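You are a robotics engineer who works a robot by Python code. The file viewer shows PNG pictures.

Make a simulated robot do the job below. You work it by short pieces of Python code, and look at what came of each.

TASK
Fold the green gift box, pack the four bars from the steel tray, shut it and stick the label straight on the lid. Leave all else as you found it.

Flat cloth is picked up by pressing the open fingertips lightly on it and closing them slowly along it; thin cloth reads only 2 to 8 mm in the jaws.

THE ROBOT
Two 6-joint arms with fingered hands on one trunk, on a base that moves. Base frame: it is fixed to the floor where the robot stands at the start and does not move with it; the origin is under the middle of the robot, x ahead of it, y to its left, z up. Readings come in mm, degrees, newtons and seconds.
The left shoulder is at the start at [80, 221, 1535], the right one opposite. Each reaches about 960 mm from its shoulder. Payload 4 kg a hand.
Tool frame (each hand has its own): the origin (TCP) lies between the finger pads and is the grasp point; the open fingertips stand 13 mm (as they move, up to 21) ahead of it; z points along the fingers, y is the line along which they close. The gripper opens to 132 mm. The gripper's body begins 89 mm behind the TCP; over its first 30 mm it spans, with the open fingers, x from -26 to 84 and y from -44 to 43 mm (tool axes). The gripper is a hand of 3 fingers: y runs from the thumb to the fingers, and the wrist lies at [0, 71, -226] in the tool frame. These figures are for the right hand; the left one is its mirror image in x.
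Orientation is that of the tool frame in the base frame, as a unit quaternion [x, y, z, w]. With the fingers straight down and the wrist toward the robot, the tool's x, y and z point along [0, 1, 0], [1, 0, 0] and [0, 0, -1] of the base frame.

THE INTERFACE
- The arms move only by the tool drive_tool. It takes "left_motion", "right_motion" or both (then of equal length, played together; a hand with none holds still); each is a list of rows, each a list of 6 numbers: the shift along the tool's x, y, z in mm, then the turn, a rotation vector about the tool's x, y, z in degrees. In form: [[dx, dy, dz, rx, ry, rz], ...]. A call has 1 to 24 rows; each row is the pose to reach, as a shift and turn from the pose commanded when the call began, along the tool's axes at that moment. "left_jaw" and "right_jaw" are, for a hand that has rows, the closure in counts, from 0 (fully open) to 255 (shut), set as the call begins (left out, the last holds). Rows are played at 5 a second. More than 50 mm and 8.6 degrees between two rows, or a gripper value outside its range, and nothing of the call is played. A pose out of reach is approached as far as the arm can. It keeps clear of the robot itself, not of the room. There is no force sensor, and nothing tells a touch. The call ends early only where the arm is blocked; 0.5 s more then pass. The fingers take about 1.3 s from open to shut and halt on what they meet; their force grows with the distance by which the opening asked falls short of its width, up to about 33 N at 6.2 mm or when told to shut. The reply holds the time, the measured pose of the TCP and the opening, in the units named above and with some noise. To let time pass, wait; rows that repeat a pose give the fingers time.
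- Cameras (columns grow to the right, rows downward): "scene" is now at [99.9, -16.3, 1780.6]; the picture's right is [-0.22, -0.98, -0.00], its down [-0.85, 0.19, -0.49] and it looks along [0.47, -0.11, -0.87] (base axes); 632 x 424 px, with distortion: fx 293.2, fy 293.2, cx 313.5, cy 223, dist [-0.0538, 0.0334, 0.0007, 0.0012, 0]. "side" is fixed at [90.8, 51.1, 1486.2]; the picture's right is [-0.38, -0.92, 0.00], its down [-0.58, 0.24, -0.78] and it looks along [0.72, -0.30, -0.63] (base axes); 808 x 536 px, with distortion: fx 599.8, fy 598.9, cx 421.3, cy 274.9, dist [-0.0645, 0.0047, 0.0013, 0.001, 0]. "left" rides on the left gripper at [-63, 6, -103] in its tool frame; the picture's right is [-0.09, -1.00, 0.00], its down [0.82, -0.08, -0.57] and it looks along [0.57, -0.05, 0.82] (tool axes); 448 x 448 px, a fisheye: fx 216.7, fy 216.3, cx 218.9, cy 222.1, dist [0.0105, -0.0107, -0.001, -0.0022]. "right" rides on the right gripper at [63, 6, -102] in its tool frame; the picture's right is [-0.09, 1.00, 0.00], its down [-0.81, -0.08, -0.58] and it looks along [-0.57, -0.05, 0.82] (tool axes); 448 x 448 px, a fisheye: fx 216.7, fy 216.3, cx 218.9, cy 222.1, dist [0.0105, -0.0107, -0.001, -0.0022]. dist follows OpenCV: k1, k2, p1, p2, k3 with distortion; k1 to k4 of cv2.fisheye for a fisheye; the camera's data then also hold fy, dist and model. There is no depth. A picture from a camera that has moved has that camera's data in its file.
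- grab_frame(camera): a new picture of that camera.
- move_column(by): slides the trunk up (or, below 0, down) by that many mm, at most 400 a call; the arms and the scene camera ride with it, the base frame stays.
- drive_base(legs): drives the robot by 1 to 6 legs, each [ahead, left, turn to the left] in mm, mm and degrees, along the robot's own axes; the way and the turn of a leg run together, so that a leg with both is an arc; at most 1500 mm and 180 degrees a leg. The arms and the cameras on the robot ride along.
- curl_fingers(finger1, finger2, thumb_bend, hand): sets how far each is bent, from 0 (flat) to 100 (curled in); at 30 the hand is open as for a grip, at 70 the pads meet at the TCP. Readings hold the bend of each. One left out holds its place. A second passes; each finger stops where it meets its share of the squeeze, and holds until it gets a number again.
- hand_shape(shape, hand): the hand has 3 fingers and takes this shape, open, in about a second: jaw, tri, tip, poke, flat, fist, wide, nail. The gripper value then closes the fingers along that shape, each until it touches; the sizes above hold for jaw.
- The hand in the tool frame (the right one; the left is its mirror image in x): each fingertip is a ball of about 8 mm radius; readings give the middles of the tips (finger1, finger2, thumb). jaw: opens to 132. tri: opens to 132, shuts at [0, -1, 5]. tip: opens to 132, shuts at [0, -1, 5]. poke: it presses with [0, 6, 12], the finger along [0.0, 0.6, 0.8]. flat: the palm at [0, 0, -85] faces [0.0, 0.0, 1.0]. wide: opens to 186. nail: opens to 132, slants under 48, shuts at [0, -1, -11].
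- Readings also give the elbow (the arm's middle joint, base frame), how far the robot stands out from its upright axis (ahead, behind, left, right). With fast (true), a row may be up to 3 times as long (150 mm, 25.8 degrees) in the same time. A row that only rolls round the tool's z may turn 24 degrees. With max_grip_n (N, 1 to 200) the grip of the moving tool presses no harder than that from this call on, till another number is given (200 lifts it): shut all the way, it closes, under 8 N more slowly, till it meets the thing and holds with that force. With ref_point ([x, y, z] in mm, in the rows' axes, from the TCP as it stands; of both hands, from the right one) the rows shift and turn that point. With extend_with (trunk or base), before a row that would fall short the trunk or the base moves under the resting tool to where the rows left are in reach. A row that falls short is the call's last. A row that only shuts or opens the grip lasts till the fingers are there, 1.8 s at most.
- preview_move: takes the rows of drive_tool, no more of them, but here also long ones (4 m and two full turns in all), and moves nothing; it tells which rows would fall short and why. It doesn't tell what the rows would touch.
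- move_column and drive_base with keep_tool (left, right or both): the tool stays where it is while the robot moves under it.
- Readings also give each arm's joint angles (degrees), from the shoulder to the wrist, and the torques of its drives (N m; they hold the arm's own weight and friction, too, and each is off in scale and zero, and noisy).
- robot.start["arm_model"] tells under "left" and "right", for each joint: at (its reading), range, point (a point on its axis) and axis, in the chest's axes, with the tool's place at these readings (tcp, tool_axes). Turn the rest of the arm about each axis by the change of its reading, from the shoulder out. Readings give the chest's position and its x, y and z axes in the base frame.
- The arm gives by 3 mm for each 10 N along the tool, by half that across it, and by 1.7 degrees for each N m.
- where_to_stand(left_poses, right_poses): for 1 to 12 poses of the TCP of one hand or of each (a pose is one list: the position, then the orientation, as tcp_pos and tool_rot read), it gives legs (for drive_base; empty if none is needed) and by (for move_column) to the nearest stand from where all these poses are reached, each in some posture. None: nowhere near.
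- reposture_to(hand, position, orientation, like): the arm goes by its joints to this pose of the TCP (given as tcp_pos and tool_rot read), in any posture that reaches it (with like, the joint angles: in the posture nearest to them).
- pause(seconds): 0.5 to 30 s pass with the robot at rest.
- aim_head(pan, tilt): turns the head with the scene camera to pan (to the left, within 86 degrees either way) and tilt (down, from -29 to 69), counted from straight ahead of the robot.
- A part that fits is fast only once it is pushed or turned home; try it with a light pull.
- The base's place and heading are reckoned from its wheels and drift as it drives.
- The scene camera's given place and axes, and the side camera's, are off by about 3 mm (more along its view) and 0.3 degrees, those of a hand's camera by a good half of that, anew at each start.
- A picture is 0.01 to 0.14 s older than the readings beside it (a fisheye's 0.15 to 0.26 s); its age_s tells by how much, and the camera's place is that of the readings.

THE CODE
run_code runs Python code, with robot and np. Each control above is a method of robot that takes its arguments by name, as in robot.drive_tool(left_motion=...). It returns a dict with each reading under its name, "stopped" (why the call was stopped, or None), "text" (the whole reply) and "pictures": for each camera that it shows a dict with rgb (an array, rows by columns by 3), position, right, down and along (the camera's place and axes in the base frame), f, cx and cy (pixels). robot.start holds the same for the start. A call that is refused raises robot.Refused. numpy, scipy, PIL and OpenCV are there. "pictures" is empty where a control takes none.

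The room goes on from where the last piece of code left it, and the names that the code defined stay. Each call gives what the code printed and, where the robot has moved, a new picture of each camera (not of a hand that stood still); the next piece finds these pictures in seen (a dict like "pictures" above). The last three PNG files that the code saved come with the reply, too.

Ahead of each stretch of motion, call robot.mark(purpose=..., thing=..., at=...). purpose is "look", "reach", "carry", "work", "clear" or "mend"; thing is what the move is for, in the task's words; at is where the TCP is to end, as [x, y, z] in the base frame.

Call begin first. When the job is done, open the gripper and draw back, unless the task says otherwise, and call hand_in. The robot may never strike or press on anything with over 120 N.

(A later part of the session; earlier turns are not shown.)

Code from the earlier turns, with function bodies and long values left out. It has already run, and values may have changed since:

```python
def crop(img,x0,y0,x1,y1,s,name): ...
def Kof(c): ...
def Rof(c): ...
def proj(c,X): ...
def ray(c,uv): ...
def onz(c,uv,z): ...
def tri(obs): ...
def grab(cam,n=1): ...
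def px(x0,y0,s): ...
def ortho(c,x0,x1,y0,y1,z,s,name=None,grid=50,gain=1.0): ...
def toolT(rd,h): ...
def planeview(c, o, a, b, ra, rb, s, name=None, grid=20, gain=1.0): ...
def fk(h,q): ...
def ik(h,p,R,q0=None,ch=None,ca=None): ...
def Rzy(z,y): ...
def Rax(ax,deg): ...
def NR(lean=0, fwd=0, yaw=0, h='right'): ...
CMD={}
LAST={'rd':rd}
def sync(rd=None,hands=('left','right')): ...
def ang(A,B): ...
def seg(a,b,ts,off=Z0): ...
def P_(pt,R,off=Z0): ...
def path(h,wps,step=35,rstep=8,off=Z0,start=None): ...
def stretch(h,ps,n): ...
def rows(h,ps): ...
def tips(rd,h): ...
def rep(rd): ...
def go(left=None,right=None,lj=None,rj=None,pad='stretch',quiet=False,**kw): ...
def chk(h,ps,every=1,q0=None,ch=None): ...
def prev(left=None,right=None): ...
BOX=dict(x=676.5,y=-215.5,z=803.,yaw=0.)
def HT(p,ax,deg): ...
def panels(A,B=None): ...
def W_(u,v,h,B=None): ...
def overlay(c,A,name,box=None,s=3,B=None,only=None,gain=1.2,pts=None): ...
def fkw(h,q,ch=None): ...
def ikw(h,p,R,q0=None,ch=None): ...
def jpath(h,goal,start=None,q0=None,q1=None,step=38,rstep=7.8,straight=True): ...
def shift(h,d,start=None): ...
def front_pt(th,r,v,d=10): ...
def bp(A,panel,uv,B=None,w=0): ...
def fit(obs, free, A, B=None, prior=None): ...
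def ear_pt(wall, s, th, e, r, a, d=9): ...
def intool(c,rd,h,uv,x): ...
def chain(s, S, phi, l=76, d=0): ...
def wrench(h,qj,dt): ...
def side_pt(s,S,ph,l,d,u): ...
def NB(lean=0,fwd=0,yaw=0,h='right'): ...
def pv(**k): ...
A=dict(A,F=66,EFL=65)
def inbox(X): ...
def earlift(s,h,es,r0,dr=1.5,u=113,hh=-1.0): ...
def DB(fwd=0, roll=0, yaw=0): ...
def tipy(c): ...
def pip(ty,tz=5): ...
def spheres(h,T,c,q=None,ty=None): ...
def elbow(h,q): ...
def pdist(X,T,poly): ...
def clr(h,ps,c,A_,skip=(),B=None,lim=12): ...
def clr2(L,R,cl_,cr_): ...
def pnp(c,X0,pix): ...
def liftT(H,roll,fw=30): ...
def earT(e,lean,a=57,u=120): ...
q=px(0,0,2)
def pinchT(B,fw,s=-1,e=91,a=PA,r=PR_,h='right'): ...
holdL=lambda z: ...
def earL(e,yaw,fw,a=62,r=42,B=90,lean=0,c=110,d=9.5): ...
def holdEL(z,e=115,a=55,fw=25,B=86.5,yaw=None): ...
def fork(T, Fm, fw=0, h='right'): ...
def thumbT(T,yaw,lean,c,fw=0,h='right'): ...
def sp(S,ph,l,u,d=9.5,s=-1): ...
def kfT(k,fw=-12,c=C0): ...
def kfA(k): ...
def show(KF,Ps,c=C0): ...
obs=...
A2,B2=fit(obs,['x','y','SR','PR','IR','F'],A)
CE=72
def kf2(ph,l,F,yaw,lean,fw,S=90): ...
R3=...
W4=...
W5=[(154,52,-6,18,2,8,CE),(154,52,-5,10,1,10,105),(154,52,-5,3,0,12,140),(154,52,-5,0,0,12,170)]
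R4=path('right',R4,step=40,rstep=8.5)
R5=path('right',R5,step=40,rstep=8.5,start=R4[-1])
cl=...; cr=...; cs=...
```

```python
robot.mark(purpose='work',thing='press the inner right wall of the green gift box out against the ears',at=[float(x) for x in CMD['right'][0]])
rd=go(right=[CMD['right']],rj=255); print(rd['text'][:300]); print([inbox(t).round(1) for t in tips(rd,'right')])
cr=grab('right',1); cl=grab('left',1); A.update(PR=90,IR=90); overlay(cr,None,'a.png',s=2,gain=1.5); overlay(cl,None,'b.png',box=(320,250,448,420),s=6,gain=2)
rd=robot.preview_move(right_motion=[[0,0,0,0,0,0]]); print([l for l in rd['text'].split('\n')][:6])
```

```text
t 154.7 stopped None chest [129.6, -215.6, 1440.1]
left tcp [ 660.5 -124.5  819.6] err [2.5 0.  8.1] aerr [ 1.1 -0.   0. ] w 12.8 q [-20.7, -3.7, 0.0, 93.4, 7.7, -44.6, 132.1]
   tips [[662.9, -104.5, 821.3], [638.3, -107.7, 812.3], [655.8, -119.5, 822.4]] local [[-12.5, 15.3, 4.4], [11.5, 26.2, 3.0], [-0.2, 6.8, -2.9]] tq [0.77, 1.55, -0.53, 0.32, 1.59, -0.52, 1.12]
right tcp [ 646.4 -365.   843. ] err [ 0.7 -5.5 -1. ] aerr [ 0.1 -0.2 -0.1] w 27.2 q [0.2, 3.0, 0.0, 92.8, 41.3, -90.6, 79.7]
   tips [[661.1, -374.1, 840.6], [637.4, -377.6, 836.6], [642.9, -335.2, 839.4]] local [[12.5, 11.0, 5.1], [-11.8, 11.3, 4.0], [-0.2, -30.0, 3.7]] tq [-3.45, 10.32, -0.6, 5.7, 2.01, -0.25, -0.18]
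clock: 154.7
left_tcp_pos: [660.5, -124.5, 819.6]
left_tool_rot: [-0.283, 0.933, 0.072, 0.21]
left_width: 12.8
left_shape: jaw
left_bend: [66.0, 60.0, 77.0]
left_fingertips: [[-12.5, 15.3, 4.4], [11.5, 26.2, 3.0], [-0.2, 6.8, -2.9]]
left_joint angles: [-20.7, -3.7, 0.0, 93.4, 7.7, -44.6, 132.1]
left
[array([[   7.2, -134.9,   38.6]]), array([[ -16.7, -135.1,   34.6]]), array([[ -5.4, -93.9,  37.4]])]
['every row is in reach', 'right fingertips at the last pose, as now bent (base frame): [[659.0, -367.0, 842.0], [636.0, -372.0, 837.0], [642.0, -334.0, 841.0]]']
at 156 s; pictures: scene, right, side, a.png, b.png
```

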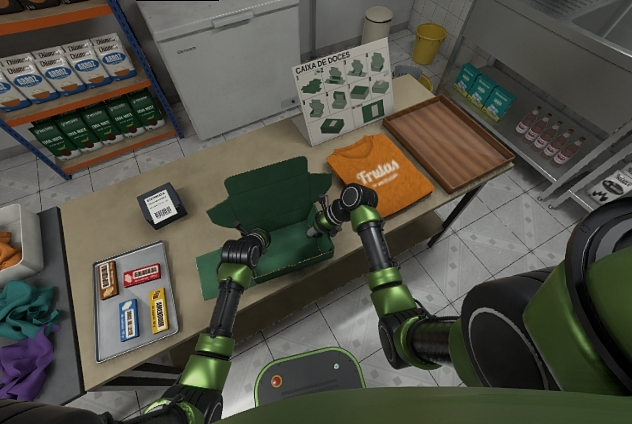

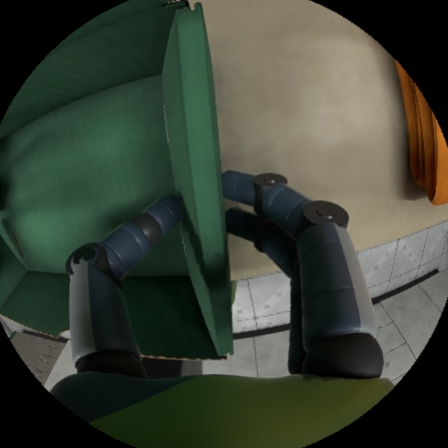

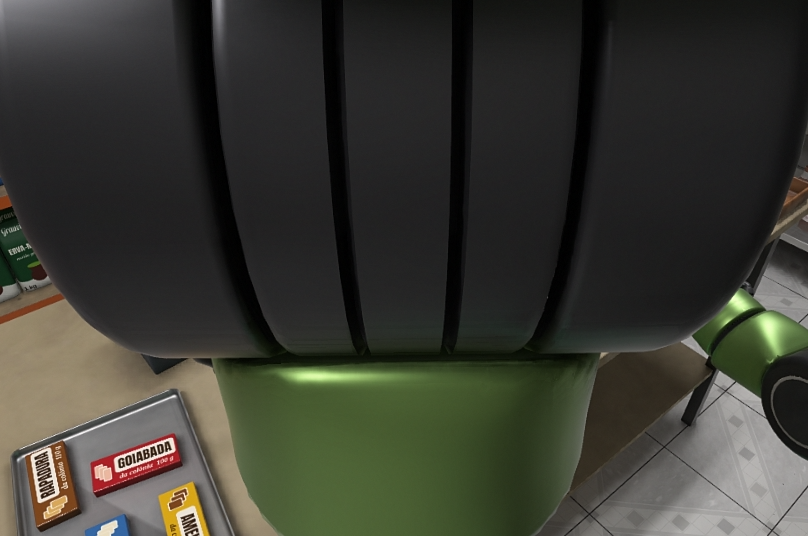

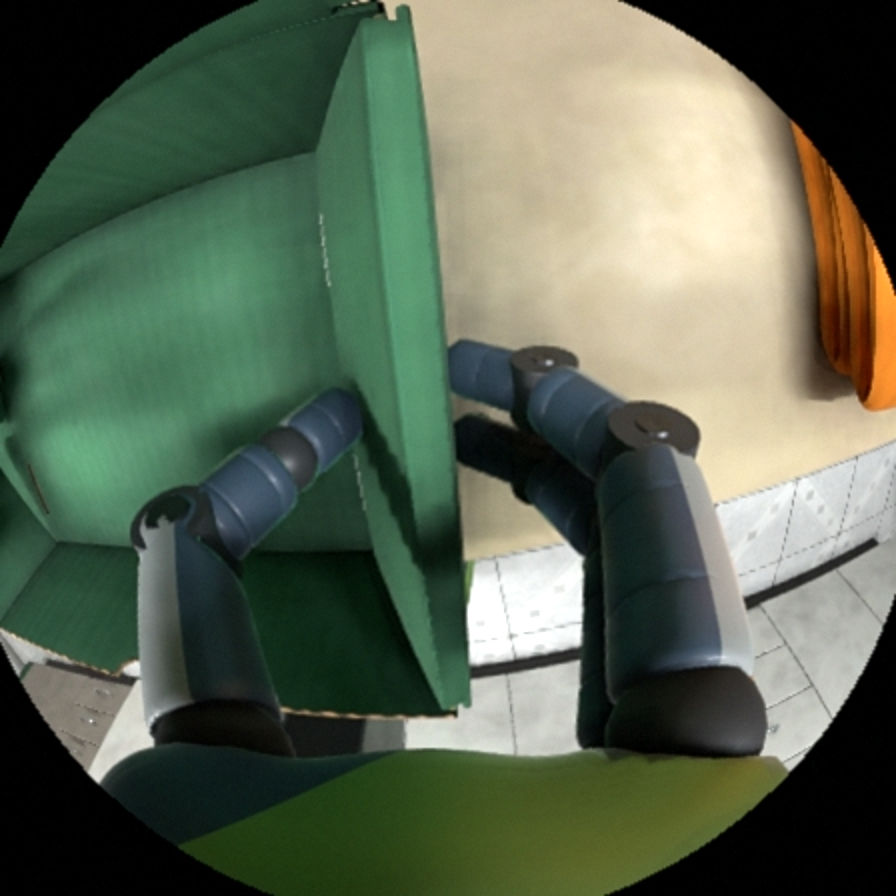

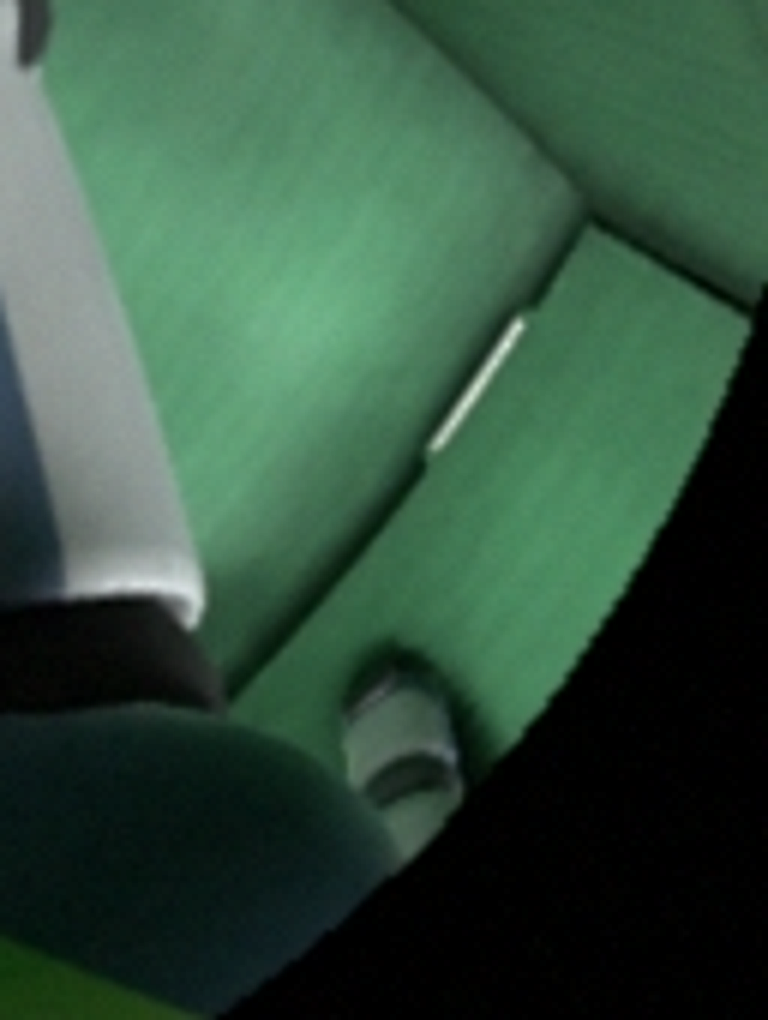

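```python
rd=robot.pause(seconds=.8); LAST['rd']=rd; rep(rd); print(rd['right_bend']); print([inbox(t).round(1) for t in tips(rd,'right')]); print(rd['text'][-400:])
cr=grab('right',1); cl=grab('left',1); overlay(cr,None,'a.png',box=(120,0,280,380),s=3,gain=1.5); overlay(cl,None,'b.png',box=(320,250,448,420),s=6,gain=2)
```

```text
t 156.3 stopped None chest [129.6, -215.5, 1440.1]
left tcp [ 661.1 -122.6  819.2] err [3.1 1.9 7.7] aerr [ 1.3 -0.1 -0.2] w 12.8 q [-20.6, -3.7, 0.0, 93.4, 7.7, -44.7, 131.8]
   tips [[663.6, -102.6, 820.9], [638.9, -105.7, 812.0], [656.4, -117.6, 822.0]] local [[-12.5, 15.3, 4.4], [11.5, 26.2, 3.0], [-0.2, 6.8, -2.9]] tq [-2.11, 1.81, -0.71, 0.28, 2.5, -0.57, 1.54]
right tcp [ 645.8 -364.9  844.6] err [ 0.1 -5.4  0.6] aerr [-0.1 -0.1 -0.3] w 23.6 q [0.3, 3.0, 0.0, 92.9, 41.1, -90.7, 79.7]
   tips [[658.5, -370.9, 843.7], [635.2, -372.4, 839.6], [642.3, -340.5, 842.5]] local [[11.3, 7.6, 3.4], [-12.3, 6.0, 2.5], [-0.6, -24.6, 2.0]] tq [-5.63, 10.2, -0.51, 5.54, 2.85, -0.16, -0.19]
[71.0, 71.0, 58.0]
[array([[   5.1, -131.3,   41.7]]), array([[ -18.1, -129.6,   37.6]]), array([[ -6.7, -99.1,  40.5]])]
0.7, 79.7]
right_joint torques: [-5.63, 10.2, -0.51, 5.54, 2.85, -0.16, -0.19]
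right_elbow: [266.3, -436.8, 1069.0]
trunk travel left (down, up): [-693.0, 147.0]
robot x, y, heading: [132.4, -214.1, -0.0]
stands out: [582.0, 290.0, 312.0, 295.0]
chest position: [129.6, -215.5, 1440.1]
chest axes: [[1.0, -0.0055, -0.0001], [0.0055, 1.0, 0.0011], [0.0001, -0.0011, 1.0]]
head pan, tilt: [-12.8, 60.7]
at 156 s; pictures: scene, side, a.png, b.png
```

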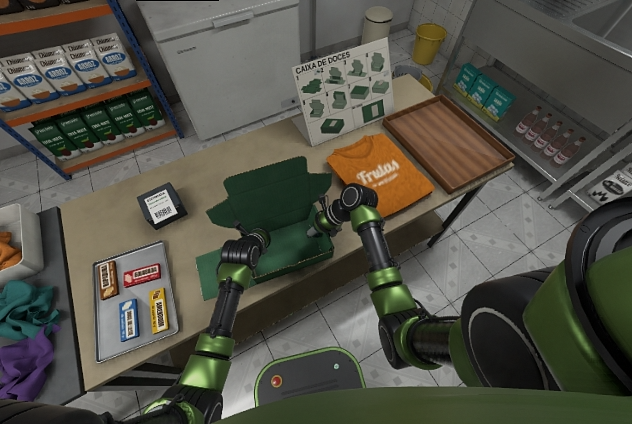

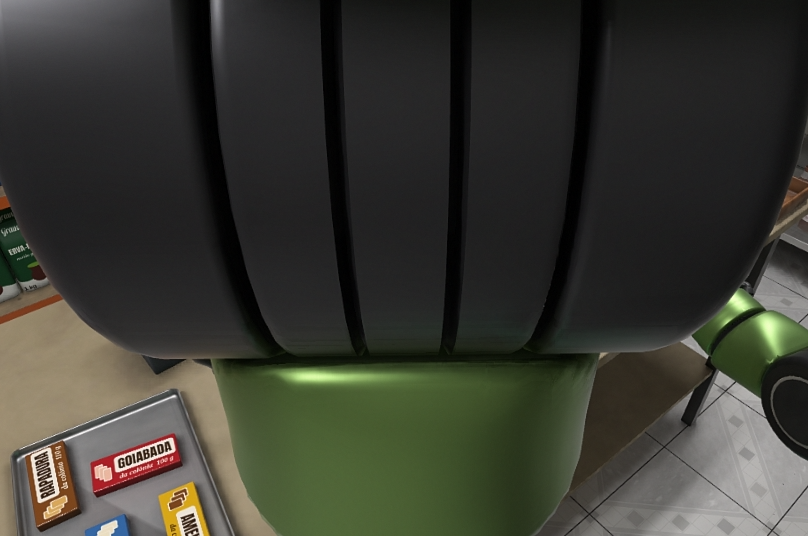

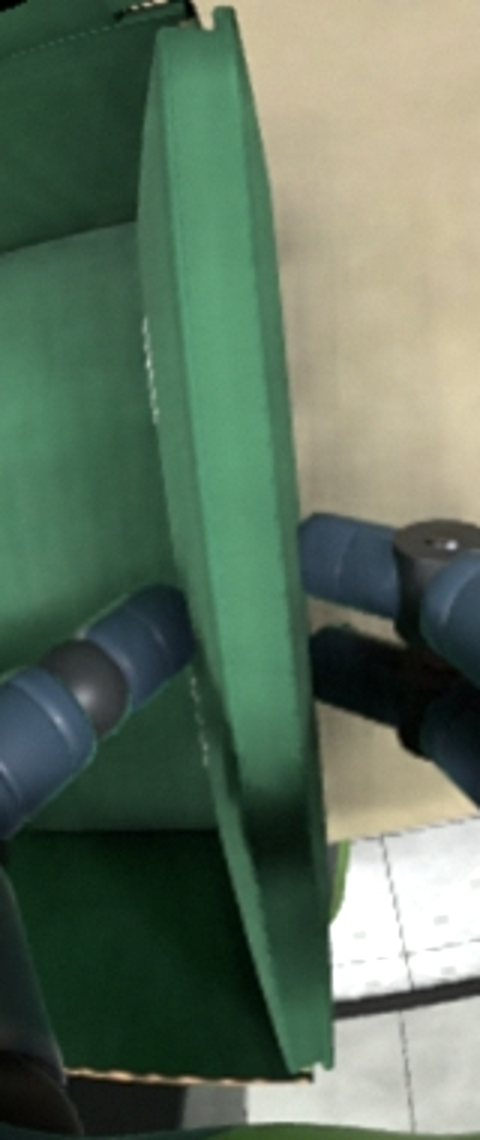

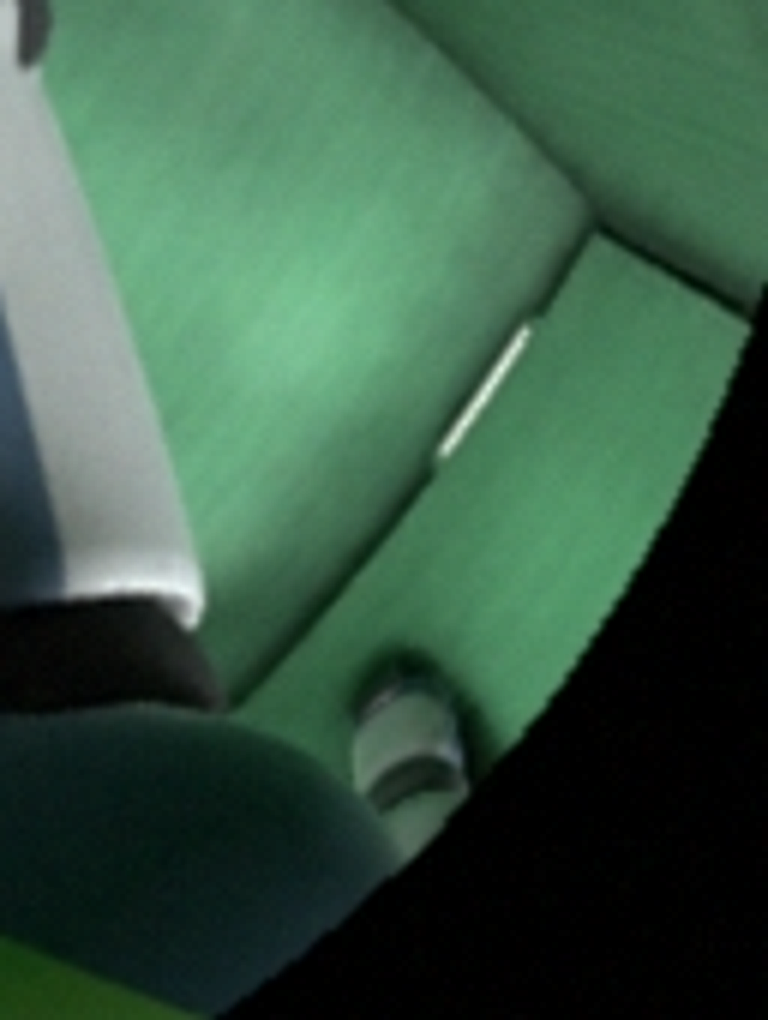

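```python
dv=Rax([0,0,1],BOX['yaw'])@[0,1,0]
T=shift('right',-8*dv)
rd=go(right=seg(CMD['right'],T,[.5,1,1,1])); print(rd['right_bend']); print([inbox(t).round(1) for t in tips(rd,'right')])
cr=grab('right',1); cl=grab('left',1); overlay(cr,None,'a.png',box=(120,0,280,380),s=3,gain=1.5); overlay(cl,None,'b.png',box=(320,250,448,420),s=6,gain=2)
```

```text
t 157.5 stopped None chest [130.0, -215.1, 1439.8]
left tcp [ 661.2 -122.6  819.2] err [3.2 1.9 7.7] aerr [ 1.  -0.1  0. ] w 12.9 q [-20.6, -3.7, 0.0, 93.4, 7.7, -44.6, 132.0]
   tips [[663.6, -102.6, 820.8], [639.0, -105.8, 811.9], [656.5, -117.6, 822.0]] local [[-12.5, 15.3, 4.4], [11.5, 26.2, 3.0], [-0.2, 6.8, -2.9]] tq [-0.37, 1.17, -0.82, -0.05, 1.79, -0.66, 1.35]
right tcp [ 646.6 -368.5  843.7] err [-0.2 -1.  -0.3] aerr [ 0.3  0.1 -0.1] w 22.7 q [1.2, 3.1, 0.0, 92.7, 41.5, -91.4, 79.0]
   tips [[659.6, -370.2, 844.2], [636.0, -374.6, 839.0], [643.9, -343.0, 842.9]] local [[12.5, 3.5, 2.1], [-12.1, 4.6, 2.2], [0.6, -25.6, 1.1]] tq [-0.48, 10.97, -0.4, 6.24, 0.57, 0.0, -0.12]
[73.0, 73.0, 58.0]
[array([[   6.3, -130.9,   42.2]]), array([[ -17.7, -131.9,   37. ]]), array([[  -5.5, -101.8,   40.9]])]
at 157 s; pictures: scene, right, side, a.png, b.png
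```

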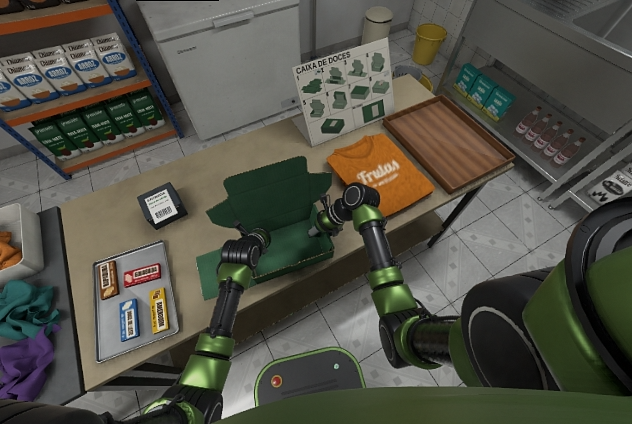

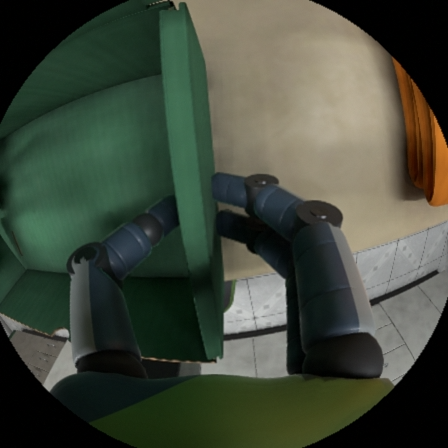

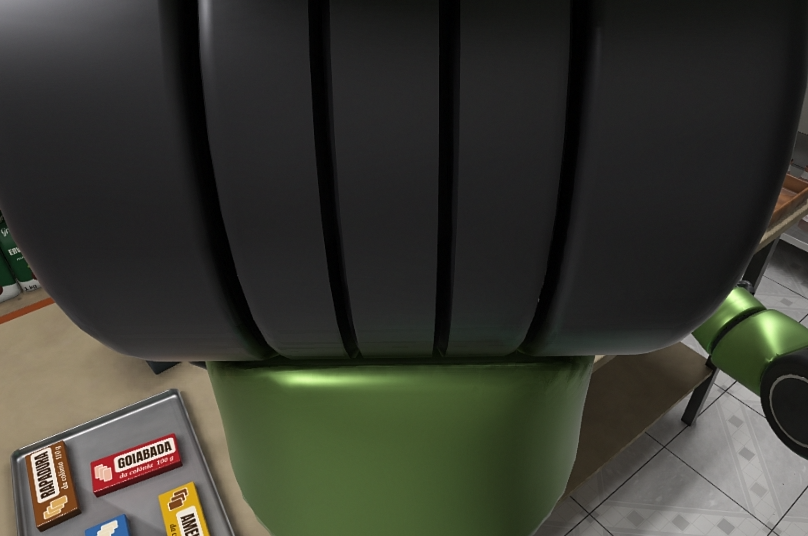

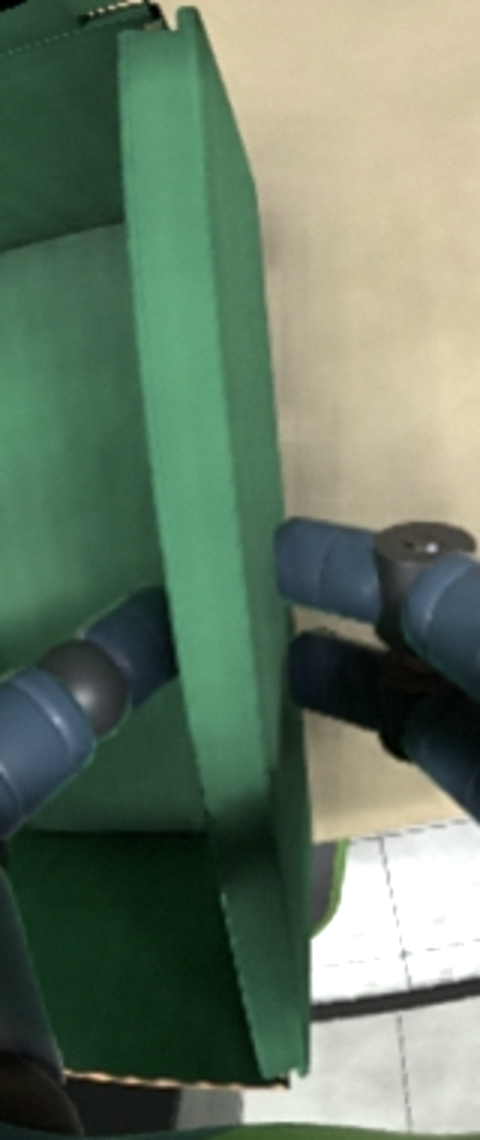

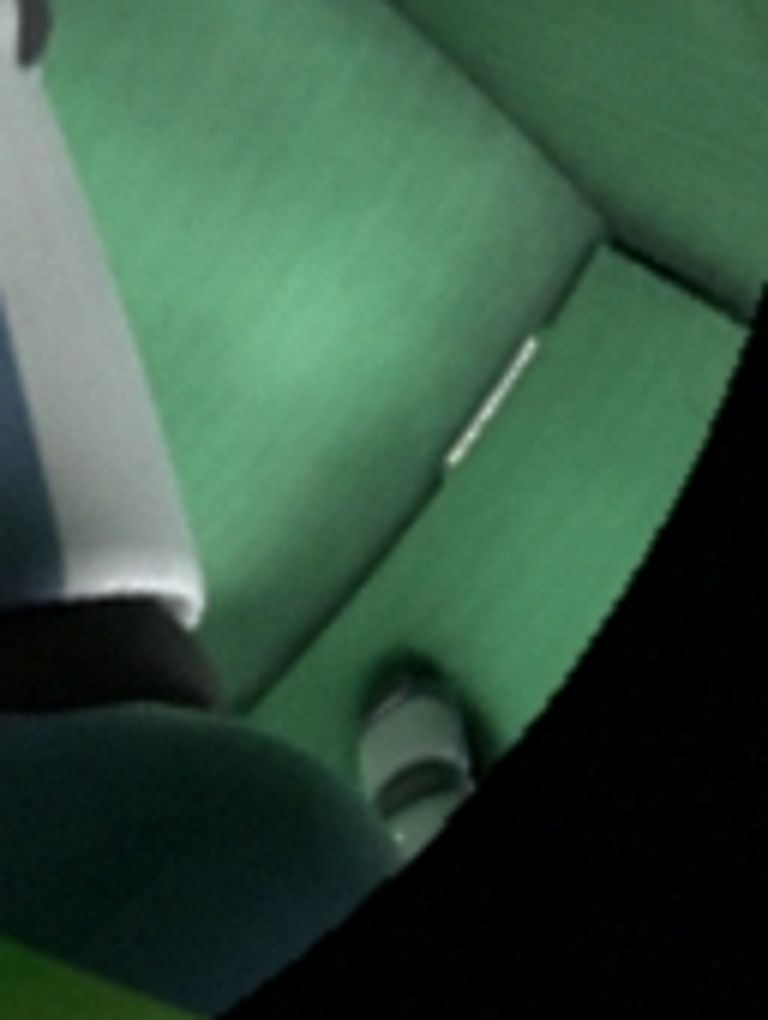

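```python
print([l for l in LAST['rd']['text'].split('\n') if not l.startswith(('left_','right_'))]); print([k for k in LAST['rd'] if not k.startswith(('left_','right_'))])
cl=grab('left',4); overlay(cl,None,'b.png',box=(350,275,448,385),s=10,gain=2.2)
z6=px(320,250,6)
for nm,p in(('tab top end',(533,338)),('tab low end',(451,464)),('corner',(603,245)),('edge',(260,705))):
    print(nm,[inbox(onz(cl,z6(*p),z))[0].round(1) for z in(802,804,806,810)])
print('back right corner seen at t=142',inbox(onz(cl,q(842,573),802))[0].round(1))
```

```text
['clock: 157.5', "right joints allow a turn about the tool's z of: [80.0, -40.0]", 'trunk travel left (down, up): [-693.0, 147.0]', 'robot x, y, heading: [132.4, -214.1, -0.0]', 'stands out: [582.0, 290.0, 313.0, 294.0]', 'chest position: [130.0, -215.1, 1439.8]', 'chest axes: [[1.0, -0.0052, -0.0002], [0.0052, 1.0, 0.0001], [0.0002, -0.0001, 1.0]]', 'head pan, tilt: [-12.8, 60.7]']
['stopped', 'text', 'clock', "right joints allow a turn about the tool's z of", 'trunk travel left (down, up)', 'robot x, y, heading', 'stands out', 'chest position', 'chest axes', 'head pan, tilt', 'pictures']
tab top end [array([  59., -120.,    0.]), array([  58.9, -116.5,    2. ]), array([  58.8, -112.9,    4. ]), array([  58.6, -105.8,    8. ])]
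tab low end [array([  31. , -121.5,    0. ]), array([  31.3, -117.9,    2. ]), array([  31.6, -114.3,    4. ]), array([  32.2, -107.2,    8. ])]
corner [array([  81.2, -125.6,    0. ]), array([  80.8, -122. ,    2. ]), array([  80.3, -118.3,    4. ]), array([  79.5, -111. ,    8. ])]
edge [array([ -29.2, -125.1,    0. ]), array([ -28. , -121.5,    2. ]), array([ -26.8, -117.8,    4. ]), array([ -24.5, -110.6,    8. ])]
back right corner seen at t=142 [  85.1 -121.5    0. ]
at 157 s; pictures: b.png
```

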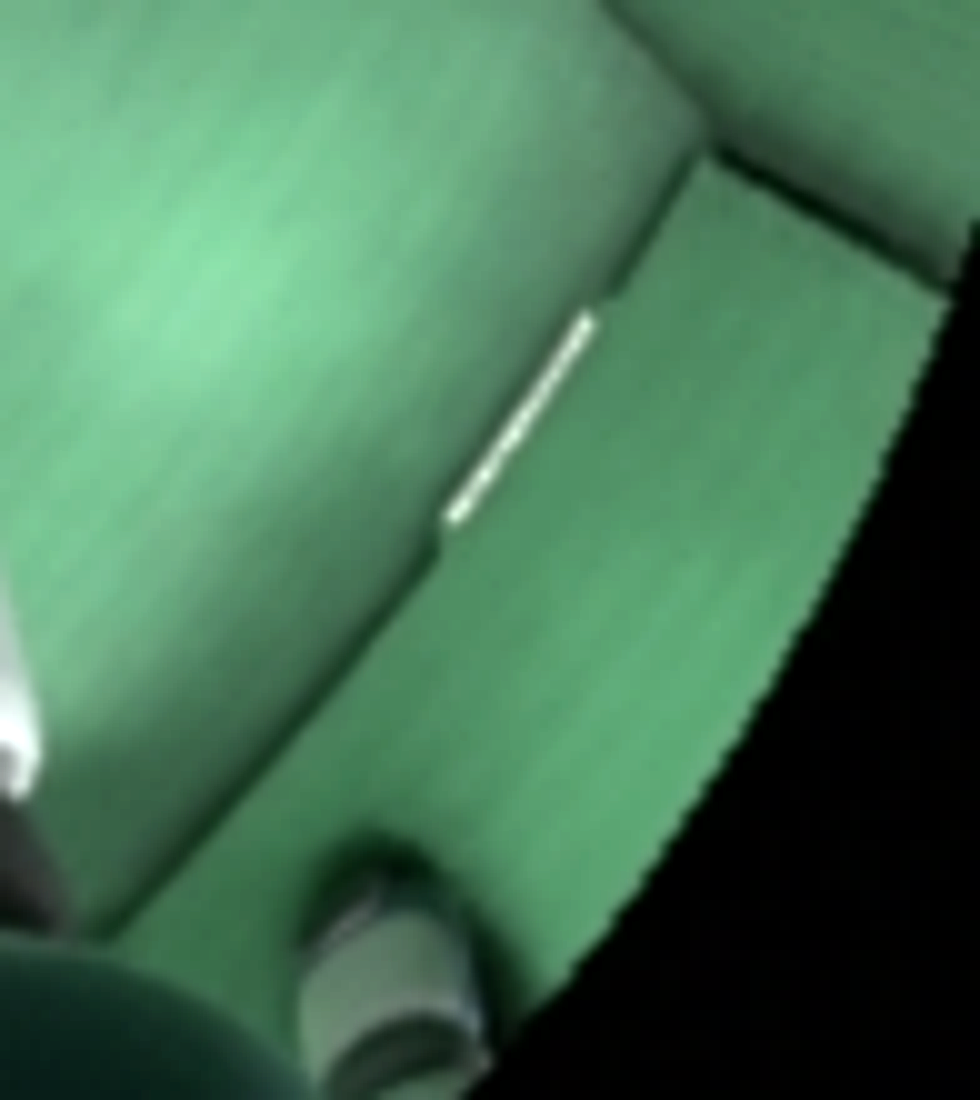

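```python
T=shift('right',-3*dv+[0,0,-22])
robot.mark(purpose='work',thing='press the inner right wall of the green gift box out and down into its slots',at=[float(x) for x in T[0]])
rd=go(right=seg(CMD['right'],T,[.25,.5,.75,1,1])); print(rd['right_bend']); print([inbox(t).round(1) for t in tips(rd,'right')])
print([l for l in rd['text'].split('\n') if not l.startswith(('left_','right_'))])
cr=grab('right',1); cl=grab('left',3); overlay(cr,None,'a.png',box=(120,0,280,400),s=3,gain=1.5); overlay(cl,None,'b.png',box=(350,275,448,385),s=10,gain=2.2)
```

```text
t 158.6 stopped None chest [125.7, -212.6, 1440.9]
left tcp [ 660.9 -122.8  819.4] err [2.9 1.7 7.9] aerr [ 0.9 -0.2 -0.4] w 12.9 q [-20.4, -3.5, 0.0, 93.0, 8.4, -44.4, 131.2]
   tips [[663.4, -102.8, 821.0], [638.8, -105.9, 812.0], [656.3, -117.7, 822.2]] local [[-12.5, 15.3, 4.4], [11.5, 26.2, 3.0], [-0.2, 6.8, -2.9]] tq [-0.79, 0.49, -0.68, -0.03, 2.17, -1.19, 1.66]
right tcp [ 646.8 -370.6  835.9] err [-0.4 -0.2 13.9] aerr [ 0.9 -0.7  0.1] w 25.1 q [1.9, 3.4, 0.0, 90.6, 42.4, -90.2, 76.7]
   tips [[658.2, -372.2, 837.9], [635.6, -374.0, 833.0], [643.5, -345.9, 835.1]] local [[11.2, 3.1, 0.5], [-11.9, 1.8, 0.2], [-0.1, -24.9, 1.2]] tq [0.16, 0.73, -0.74, -4.47, -2.22, 0.04, 0.1]
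[74.0, 74.0, 56.0]
[array([[   4.6, -132.6,   35.9]]), array([[ -18. , -131.2,   31. ]]), array([[  -6.3, -104.5,   33.1]])]
['clock: 158.6', "right joints allow a turn about the tool's z of: [80.0, -50.0]", 'trunk travel left (down, up): [-693.0, 147.0]', 'robot x, y, heading: [132.4, -214.2, -0.0]', 'stands out: [582.0, 290.0, 314.0, 294.0]', 'chest position: [125.7, -212.6, 1440.9]', 'chest axes: [[1.0, -0.0056, 0.0022], [0.0056, 1.0, -0.0007], [-0.0022, 0.0007, 1.0]]', 'head pan, tilt: [-12.8, 60.7]']
at 159 s; pictures: scene, right, side, a.png, b.png
```

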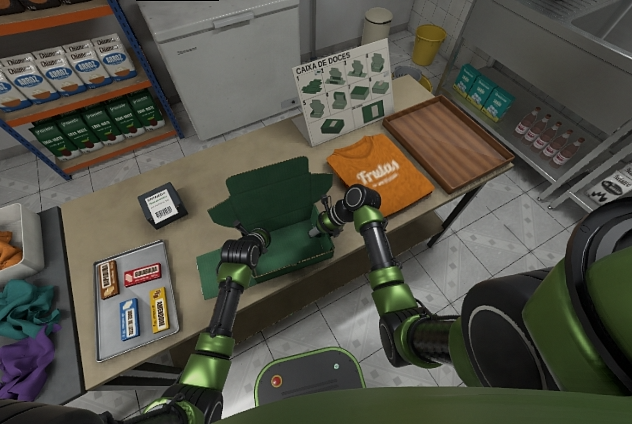

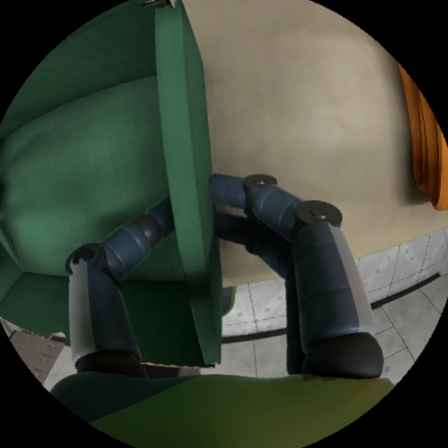

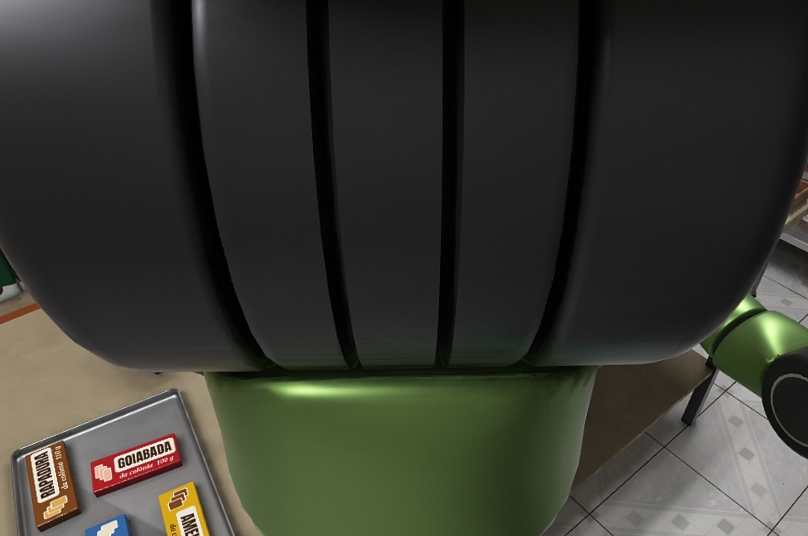

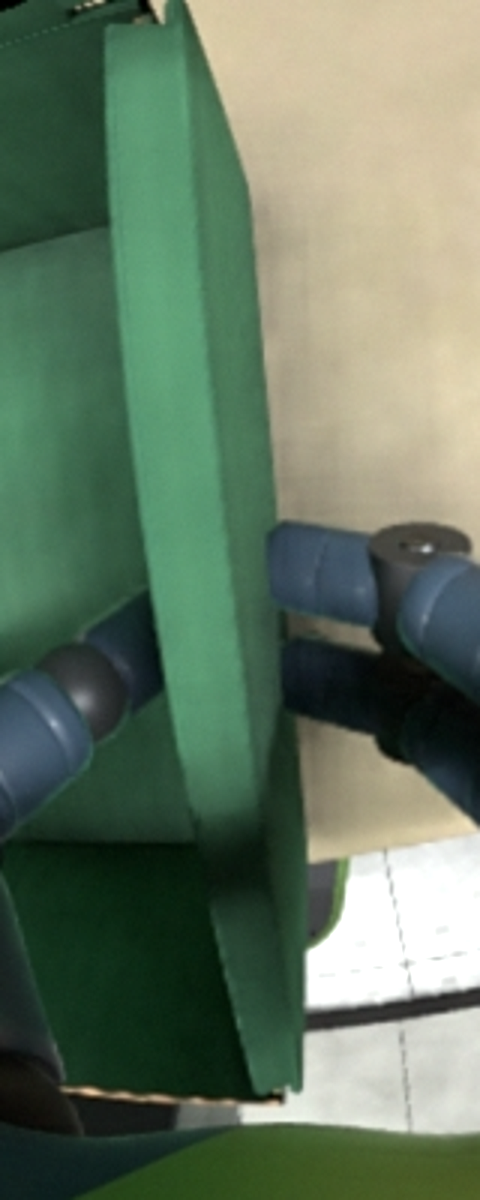

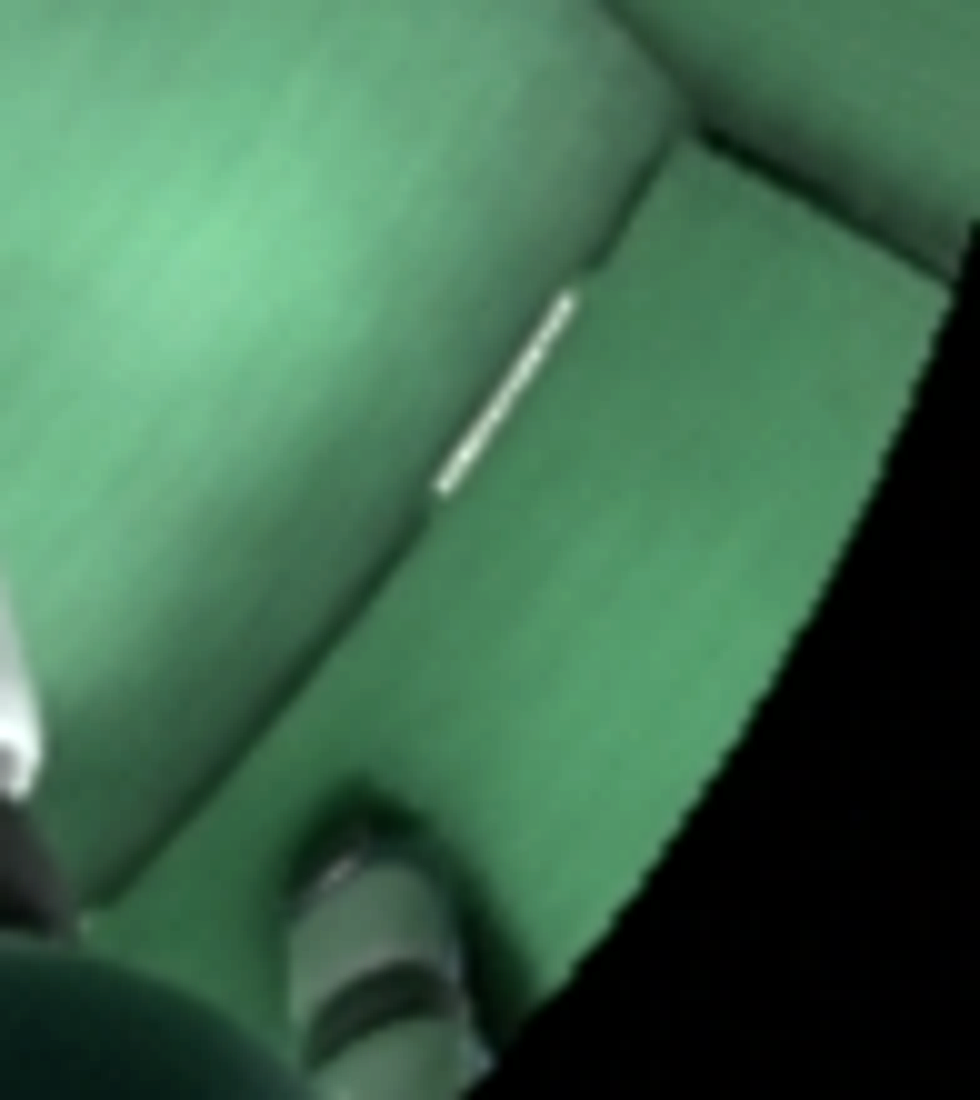

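```python
T=(W_(-5,-118.5,26),NB(-14,12))
Rp=path('right',[(CMD['right'][0]+[0,0,12]+2*dv,CMD['right'][1]),T],step=9,rstep=5)
print(len(Rp)); clr('right',Rp[2:],185,dict(A,PR=90,IR=90)); chk('right',Rp)
robot.mark(purpose='mend',thing='inner right wall of the green gift box: grip it lower',at=[float(x) for x in T[0]])
rd=go(right=Rp,rj=185); print([inbox(t).round(1) for t in tips(rd,'right')])
cr=grab('right',3); cl=grab('left',3); overlay(cr,None,'a.png',box=(120,0,320,400),s=3,gain=1.6); overlay(cl,None,'b.png',box=(350,275,448,385),s=10,gain=2.2)
```

```text
5
right clear {'IR': (11.2, 0, 'th0'), 'base': (6.1, 2, 'th0'), 'SR': (10.1, 2, 'f20'), 'PR': (11.9, 2, 'f26'), 'table': (9.1, 2, 'th0')}
right 5 rows; worst 0.0 qmin [ -7.9   3.1   0.   88.   26.4 -89.9  76.5] qmax [  1.5   4.3   0.   91.2  41.4 -83.5  86.3] end [ -7.9   3.1   0.   91.2  26.4 -83.5  86.3]
t 160.1 stopped None chest [128.5, -215.8, 1441.3]
left tcp [ 661.2 -123.   819.3] err [3.2 1.5 7.8] aerr [ 1.   0.1 -0.2] w 12.7 q [-20.5, -3.6, 0.0, 93.4, 8.2, -44.9, 131.5]
   tips [[663.7, -103.0, 820.9], [639.0, -106.1, 812.0], [656.6, -118.0, 822.1]] local [[-12.5, 15.3, 4.4], [11.5, 26.2, 3.0], [-0.2, 6.8, -2.9]] tq [-2.03, 1.4, -0.58, 0.55, 2.43, -0.73, 1.63]
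right tcp [ 647.3 -362.7  829.9] err [ 0.6 -3.2  1.9] aerr [ 0.1 -0.3 -0.3] w 35.7 q [-8.0, 2.0, 0.0, 93.2, 26.2, -83.7, 86.8]
   tips [[659.8, -372.3, 833.4], [636.6, -375.3, 828.3], [644.4, -333.4, 821.8]] local [[11.6, 11.1, 1.7], [-12.3, 11.0, 1.6], [-0.7, -30.5, 0.8]] tq [-3.61, 9.21, -0.45, 4.75, 1.4, 0.22, -0.15]
[array([[   6.2, -133. ,   31.4]]), array([[ -17.1, -132.7,   26.3]]), array([[ -3.6, -92.3,  19.8]])]
at 160 s; pictures: scene, right, side, a.png, b.png
```

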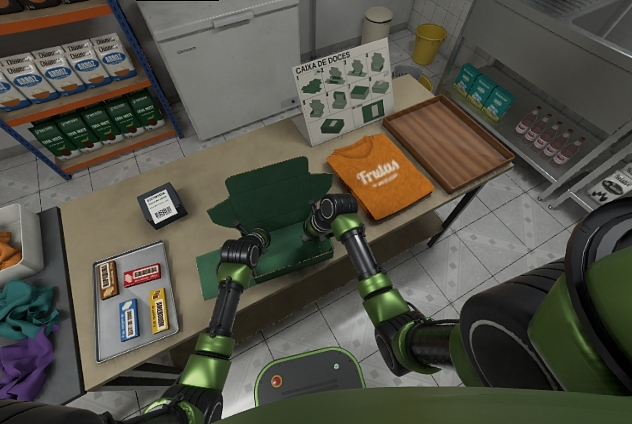

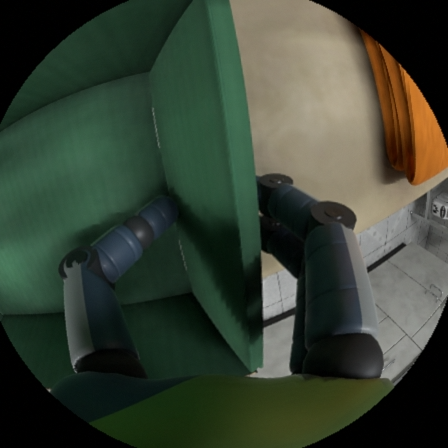

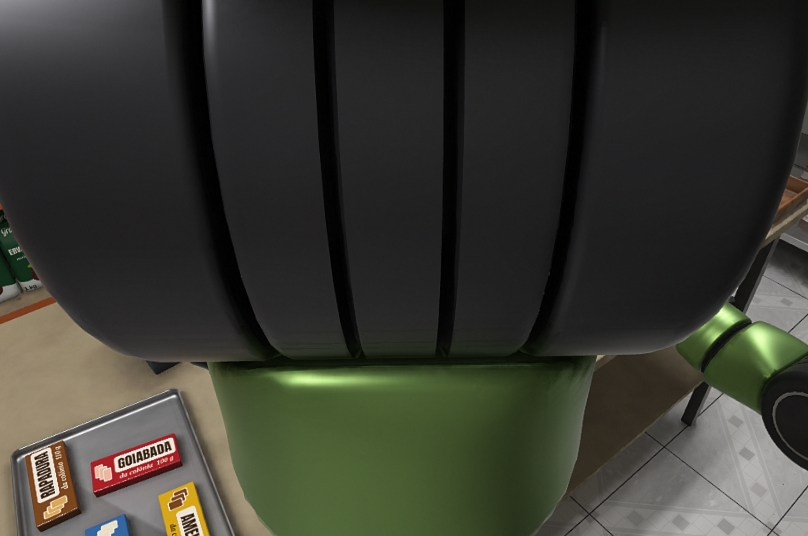

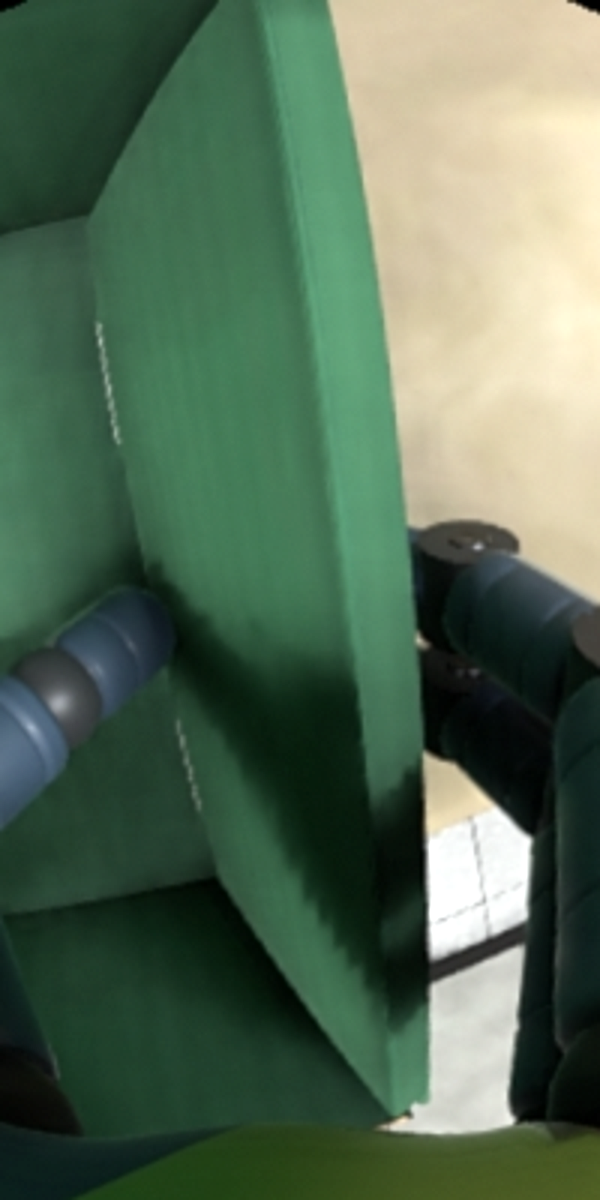

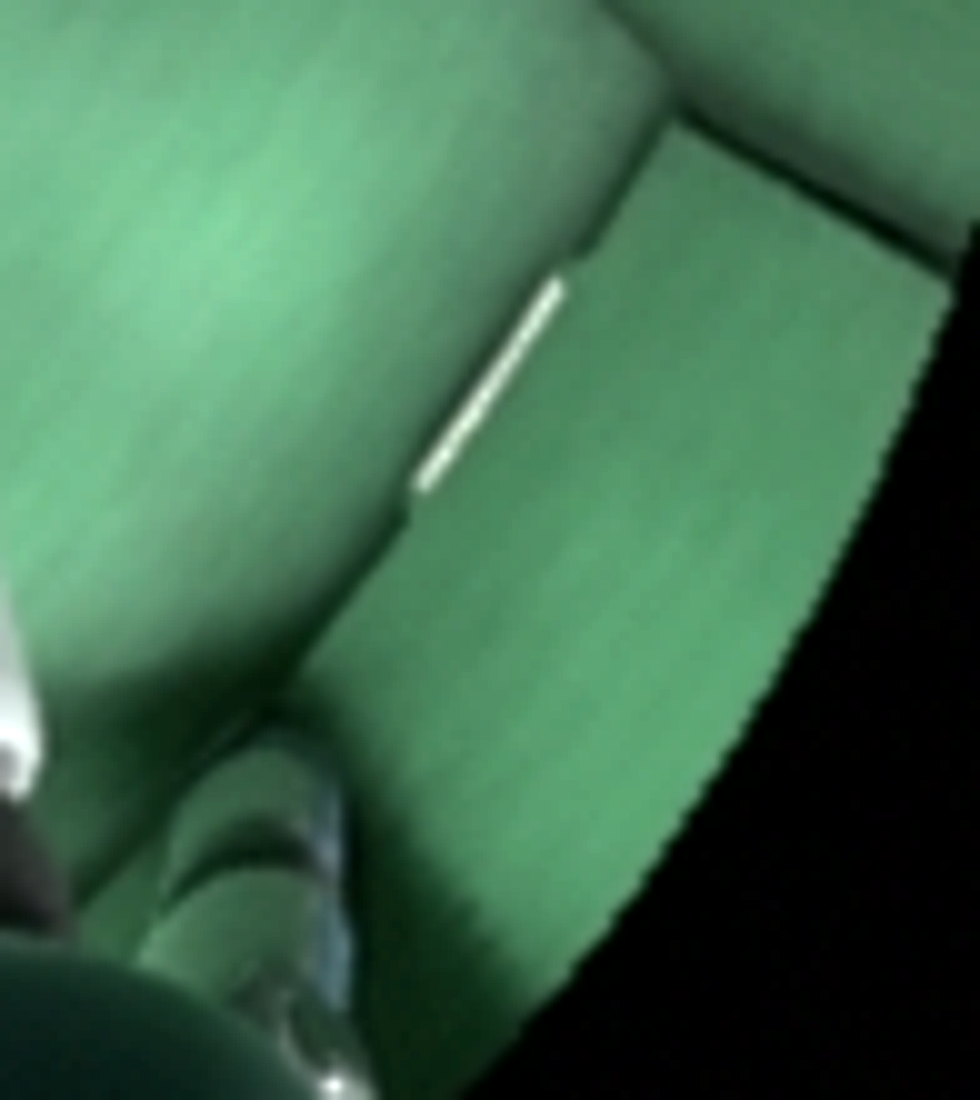

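```python
z3=px(120,0,3)
for nm,p in(('tab1 far',(98,322)),('tab1 near',(117,443)),('tab2 far',(178,720)),('tab2 near',(198,810)),('corner back',(89,216)),('corner front',(217,880))):
    print(nm,[inbox(onz(cr,z3(*p),z))[0].round(1) for z in(802,803.5,806)])
for nm,p in(('top inner',(268,60)),('top inner',(325,440)),('top inner',(375,850)),('top outer',(340,60)),('top outer',(398,440)),('top outer',(428,850)),('front top corner',(392,1112))):
    print(nm,[inbox(onz(cr,z3(*p),z))[0].round(1) for z in(880,883,886)])
print(inbox(cr['position']))
```

```text
tab1 far [array([ 60.9, -94.5,   0. ]), array([ 60.7, -94.6,   1.5]), array([ 60.2, -94.8,   4. ])]
tab1 near [array([ 34.8, -94. ,   0. ]), array([ 34.8, -94.1,   1.5]), array([ 34.8, -94.2,   4. ])]
tab2 far [array([-29.7, -93.8,   0. ]), array([-29. , -93.8,   1.5]), array([-27.9, -94. ,   4. ])]
tab2 near [array([-55.6, -92.8,   0. ]), array([-54.6, -92.9,   1.5]), array([-53. , -93.1,   4. ])]
corner back [array([ 85., -96.,   0.]), array([ 84.5, -96. ,   1.5]), array([ 83.6, -96.2,   4. ])]
corner front [array([-79.6, -92.6,   0. ]), array([-78.3, -92.7,   1.5]), array([-76.3, -92.8,   4. ])]
top inner [array([  73., -118.,   78.]), array([  71.2, -117.2,   81. ]), array([  69.3, -116.4,   84. ])]
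top inner [array([  32.3, -117.5,   78. ]), array([  32.5, -116.7,   81. ]), array([  32.7, -115.9,   84. ])]
top inner [array([ -16.1, -117.4,   78. ]), array([ -13.5, -116.6,   81. ]), array([ -10.9, -115.8,   84. ])]
top outer [array([  73. , -125.3,   78. ]), array([  71.1, -124.1,   81. ]), array([  69.3, -123. ,   84. ])]
top outer [array([  31.3, -124.8,   78. ]), array([  31.5, -123.7,   81. ]), array([  31.8, -122.5,   84. ])]
top outer [array([ -18.6, -124.3,   78. ]), array([ -15.9, -123.2,   81. ]), array([ -13.2, -122.1,   84. ])]
front top corner [array([ -85.3, -115.9,   78. ]), array([ -79.3, -115.2,   81. ]), array([ -73.3, -114.5,   84. ])]
[[  36.  -101.9  138.6]]
at 160 s; pictures: none, as the robot has not moved
```

```python
T=shift('right',-4*dv)
robot.mark(purpose='work',thing='press the inner right wall of the green gift box out against the ears',at=[float(x) for x in T[0]])
rd=go(right=[T]*9,rj=255); print(rd['right_bend']); print([inbox(t).round(1) for t in tips(rd,'right')])
print([l for l in rd['text'].split('\n') if not l.startswith(('left_','right_'))][:3])
cr=grab('right',3); cl=grab('left',3); overlay(cr,None,'a.png',box=(120,0,320,400),s=3,gain=1.6); overlay(cl,None,'b.png',box=(350,275,448,385),s=10,gain=2.2)
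```

```text
t 162.1 stopped None chest [128.3, -215.9, 1441.2]
left tcp [ 661.2 -122.9  819.3] err [3.2 1.6 7.8] aerr [ 1.   0.1 -0.2] w 12.7 q [-20.5, -3.6, 0.0, 93.4, 8.2, -44.9, 131.5]
   tips [[663.7, -102.9, 820.9], [639.0, -106.0, 812.0], [656.6, -117.9, 822.1]] local [[-12.5, 15.3, 4.4], [11.5, 26.2, 3.0], [-0.2, 6.8, -2.9]] tq [-2.2, 1.31, -0.85, 0.1, 2.4, -0.74, 1.62]
right tcp [ 646.8 -367.   829.4] err [-0.4 -3.5  1.4] aerr [ 0.1 -0.4 -0.3] w 18.1 q [-7.3, 2.0, 0.0, 93.2, 26.4, -84.0, 86.2]
   tips [[659.5, -370.3, 830.9], [636.3, -373.4, 826.4], [645.0, -350.8, 827.0]] local [[12.2, 4.6, 2.3], [-11.7, 4.7, 1.7], [-0.1, -16.4, -1.6]] tq [-3.6, 9.41, -0.48, 4.31, 1.65, 0.2, -0.17]
[72.0, 72.0, 62.0]
[array([[   6.2, -131. ,   28.9]]), array([[ -17.2, -130.8,   24.4]]), array([[  -5.4, -109.6,   25. ]])]
['clock: 162.1', "right joints allow a turn about the tool's z of: [70.0, -60.0]", 'trunk travel left (down, up): [-693.0, 147.0]']
at 162 s; pictures: scene, right, side, a.png, b.png
```

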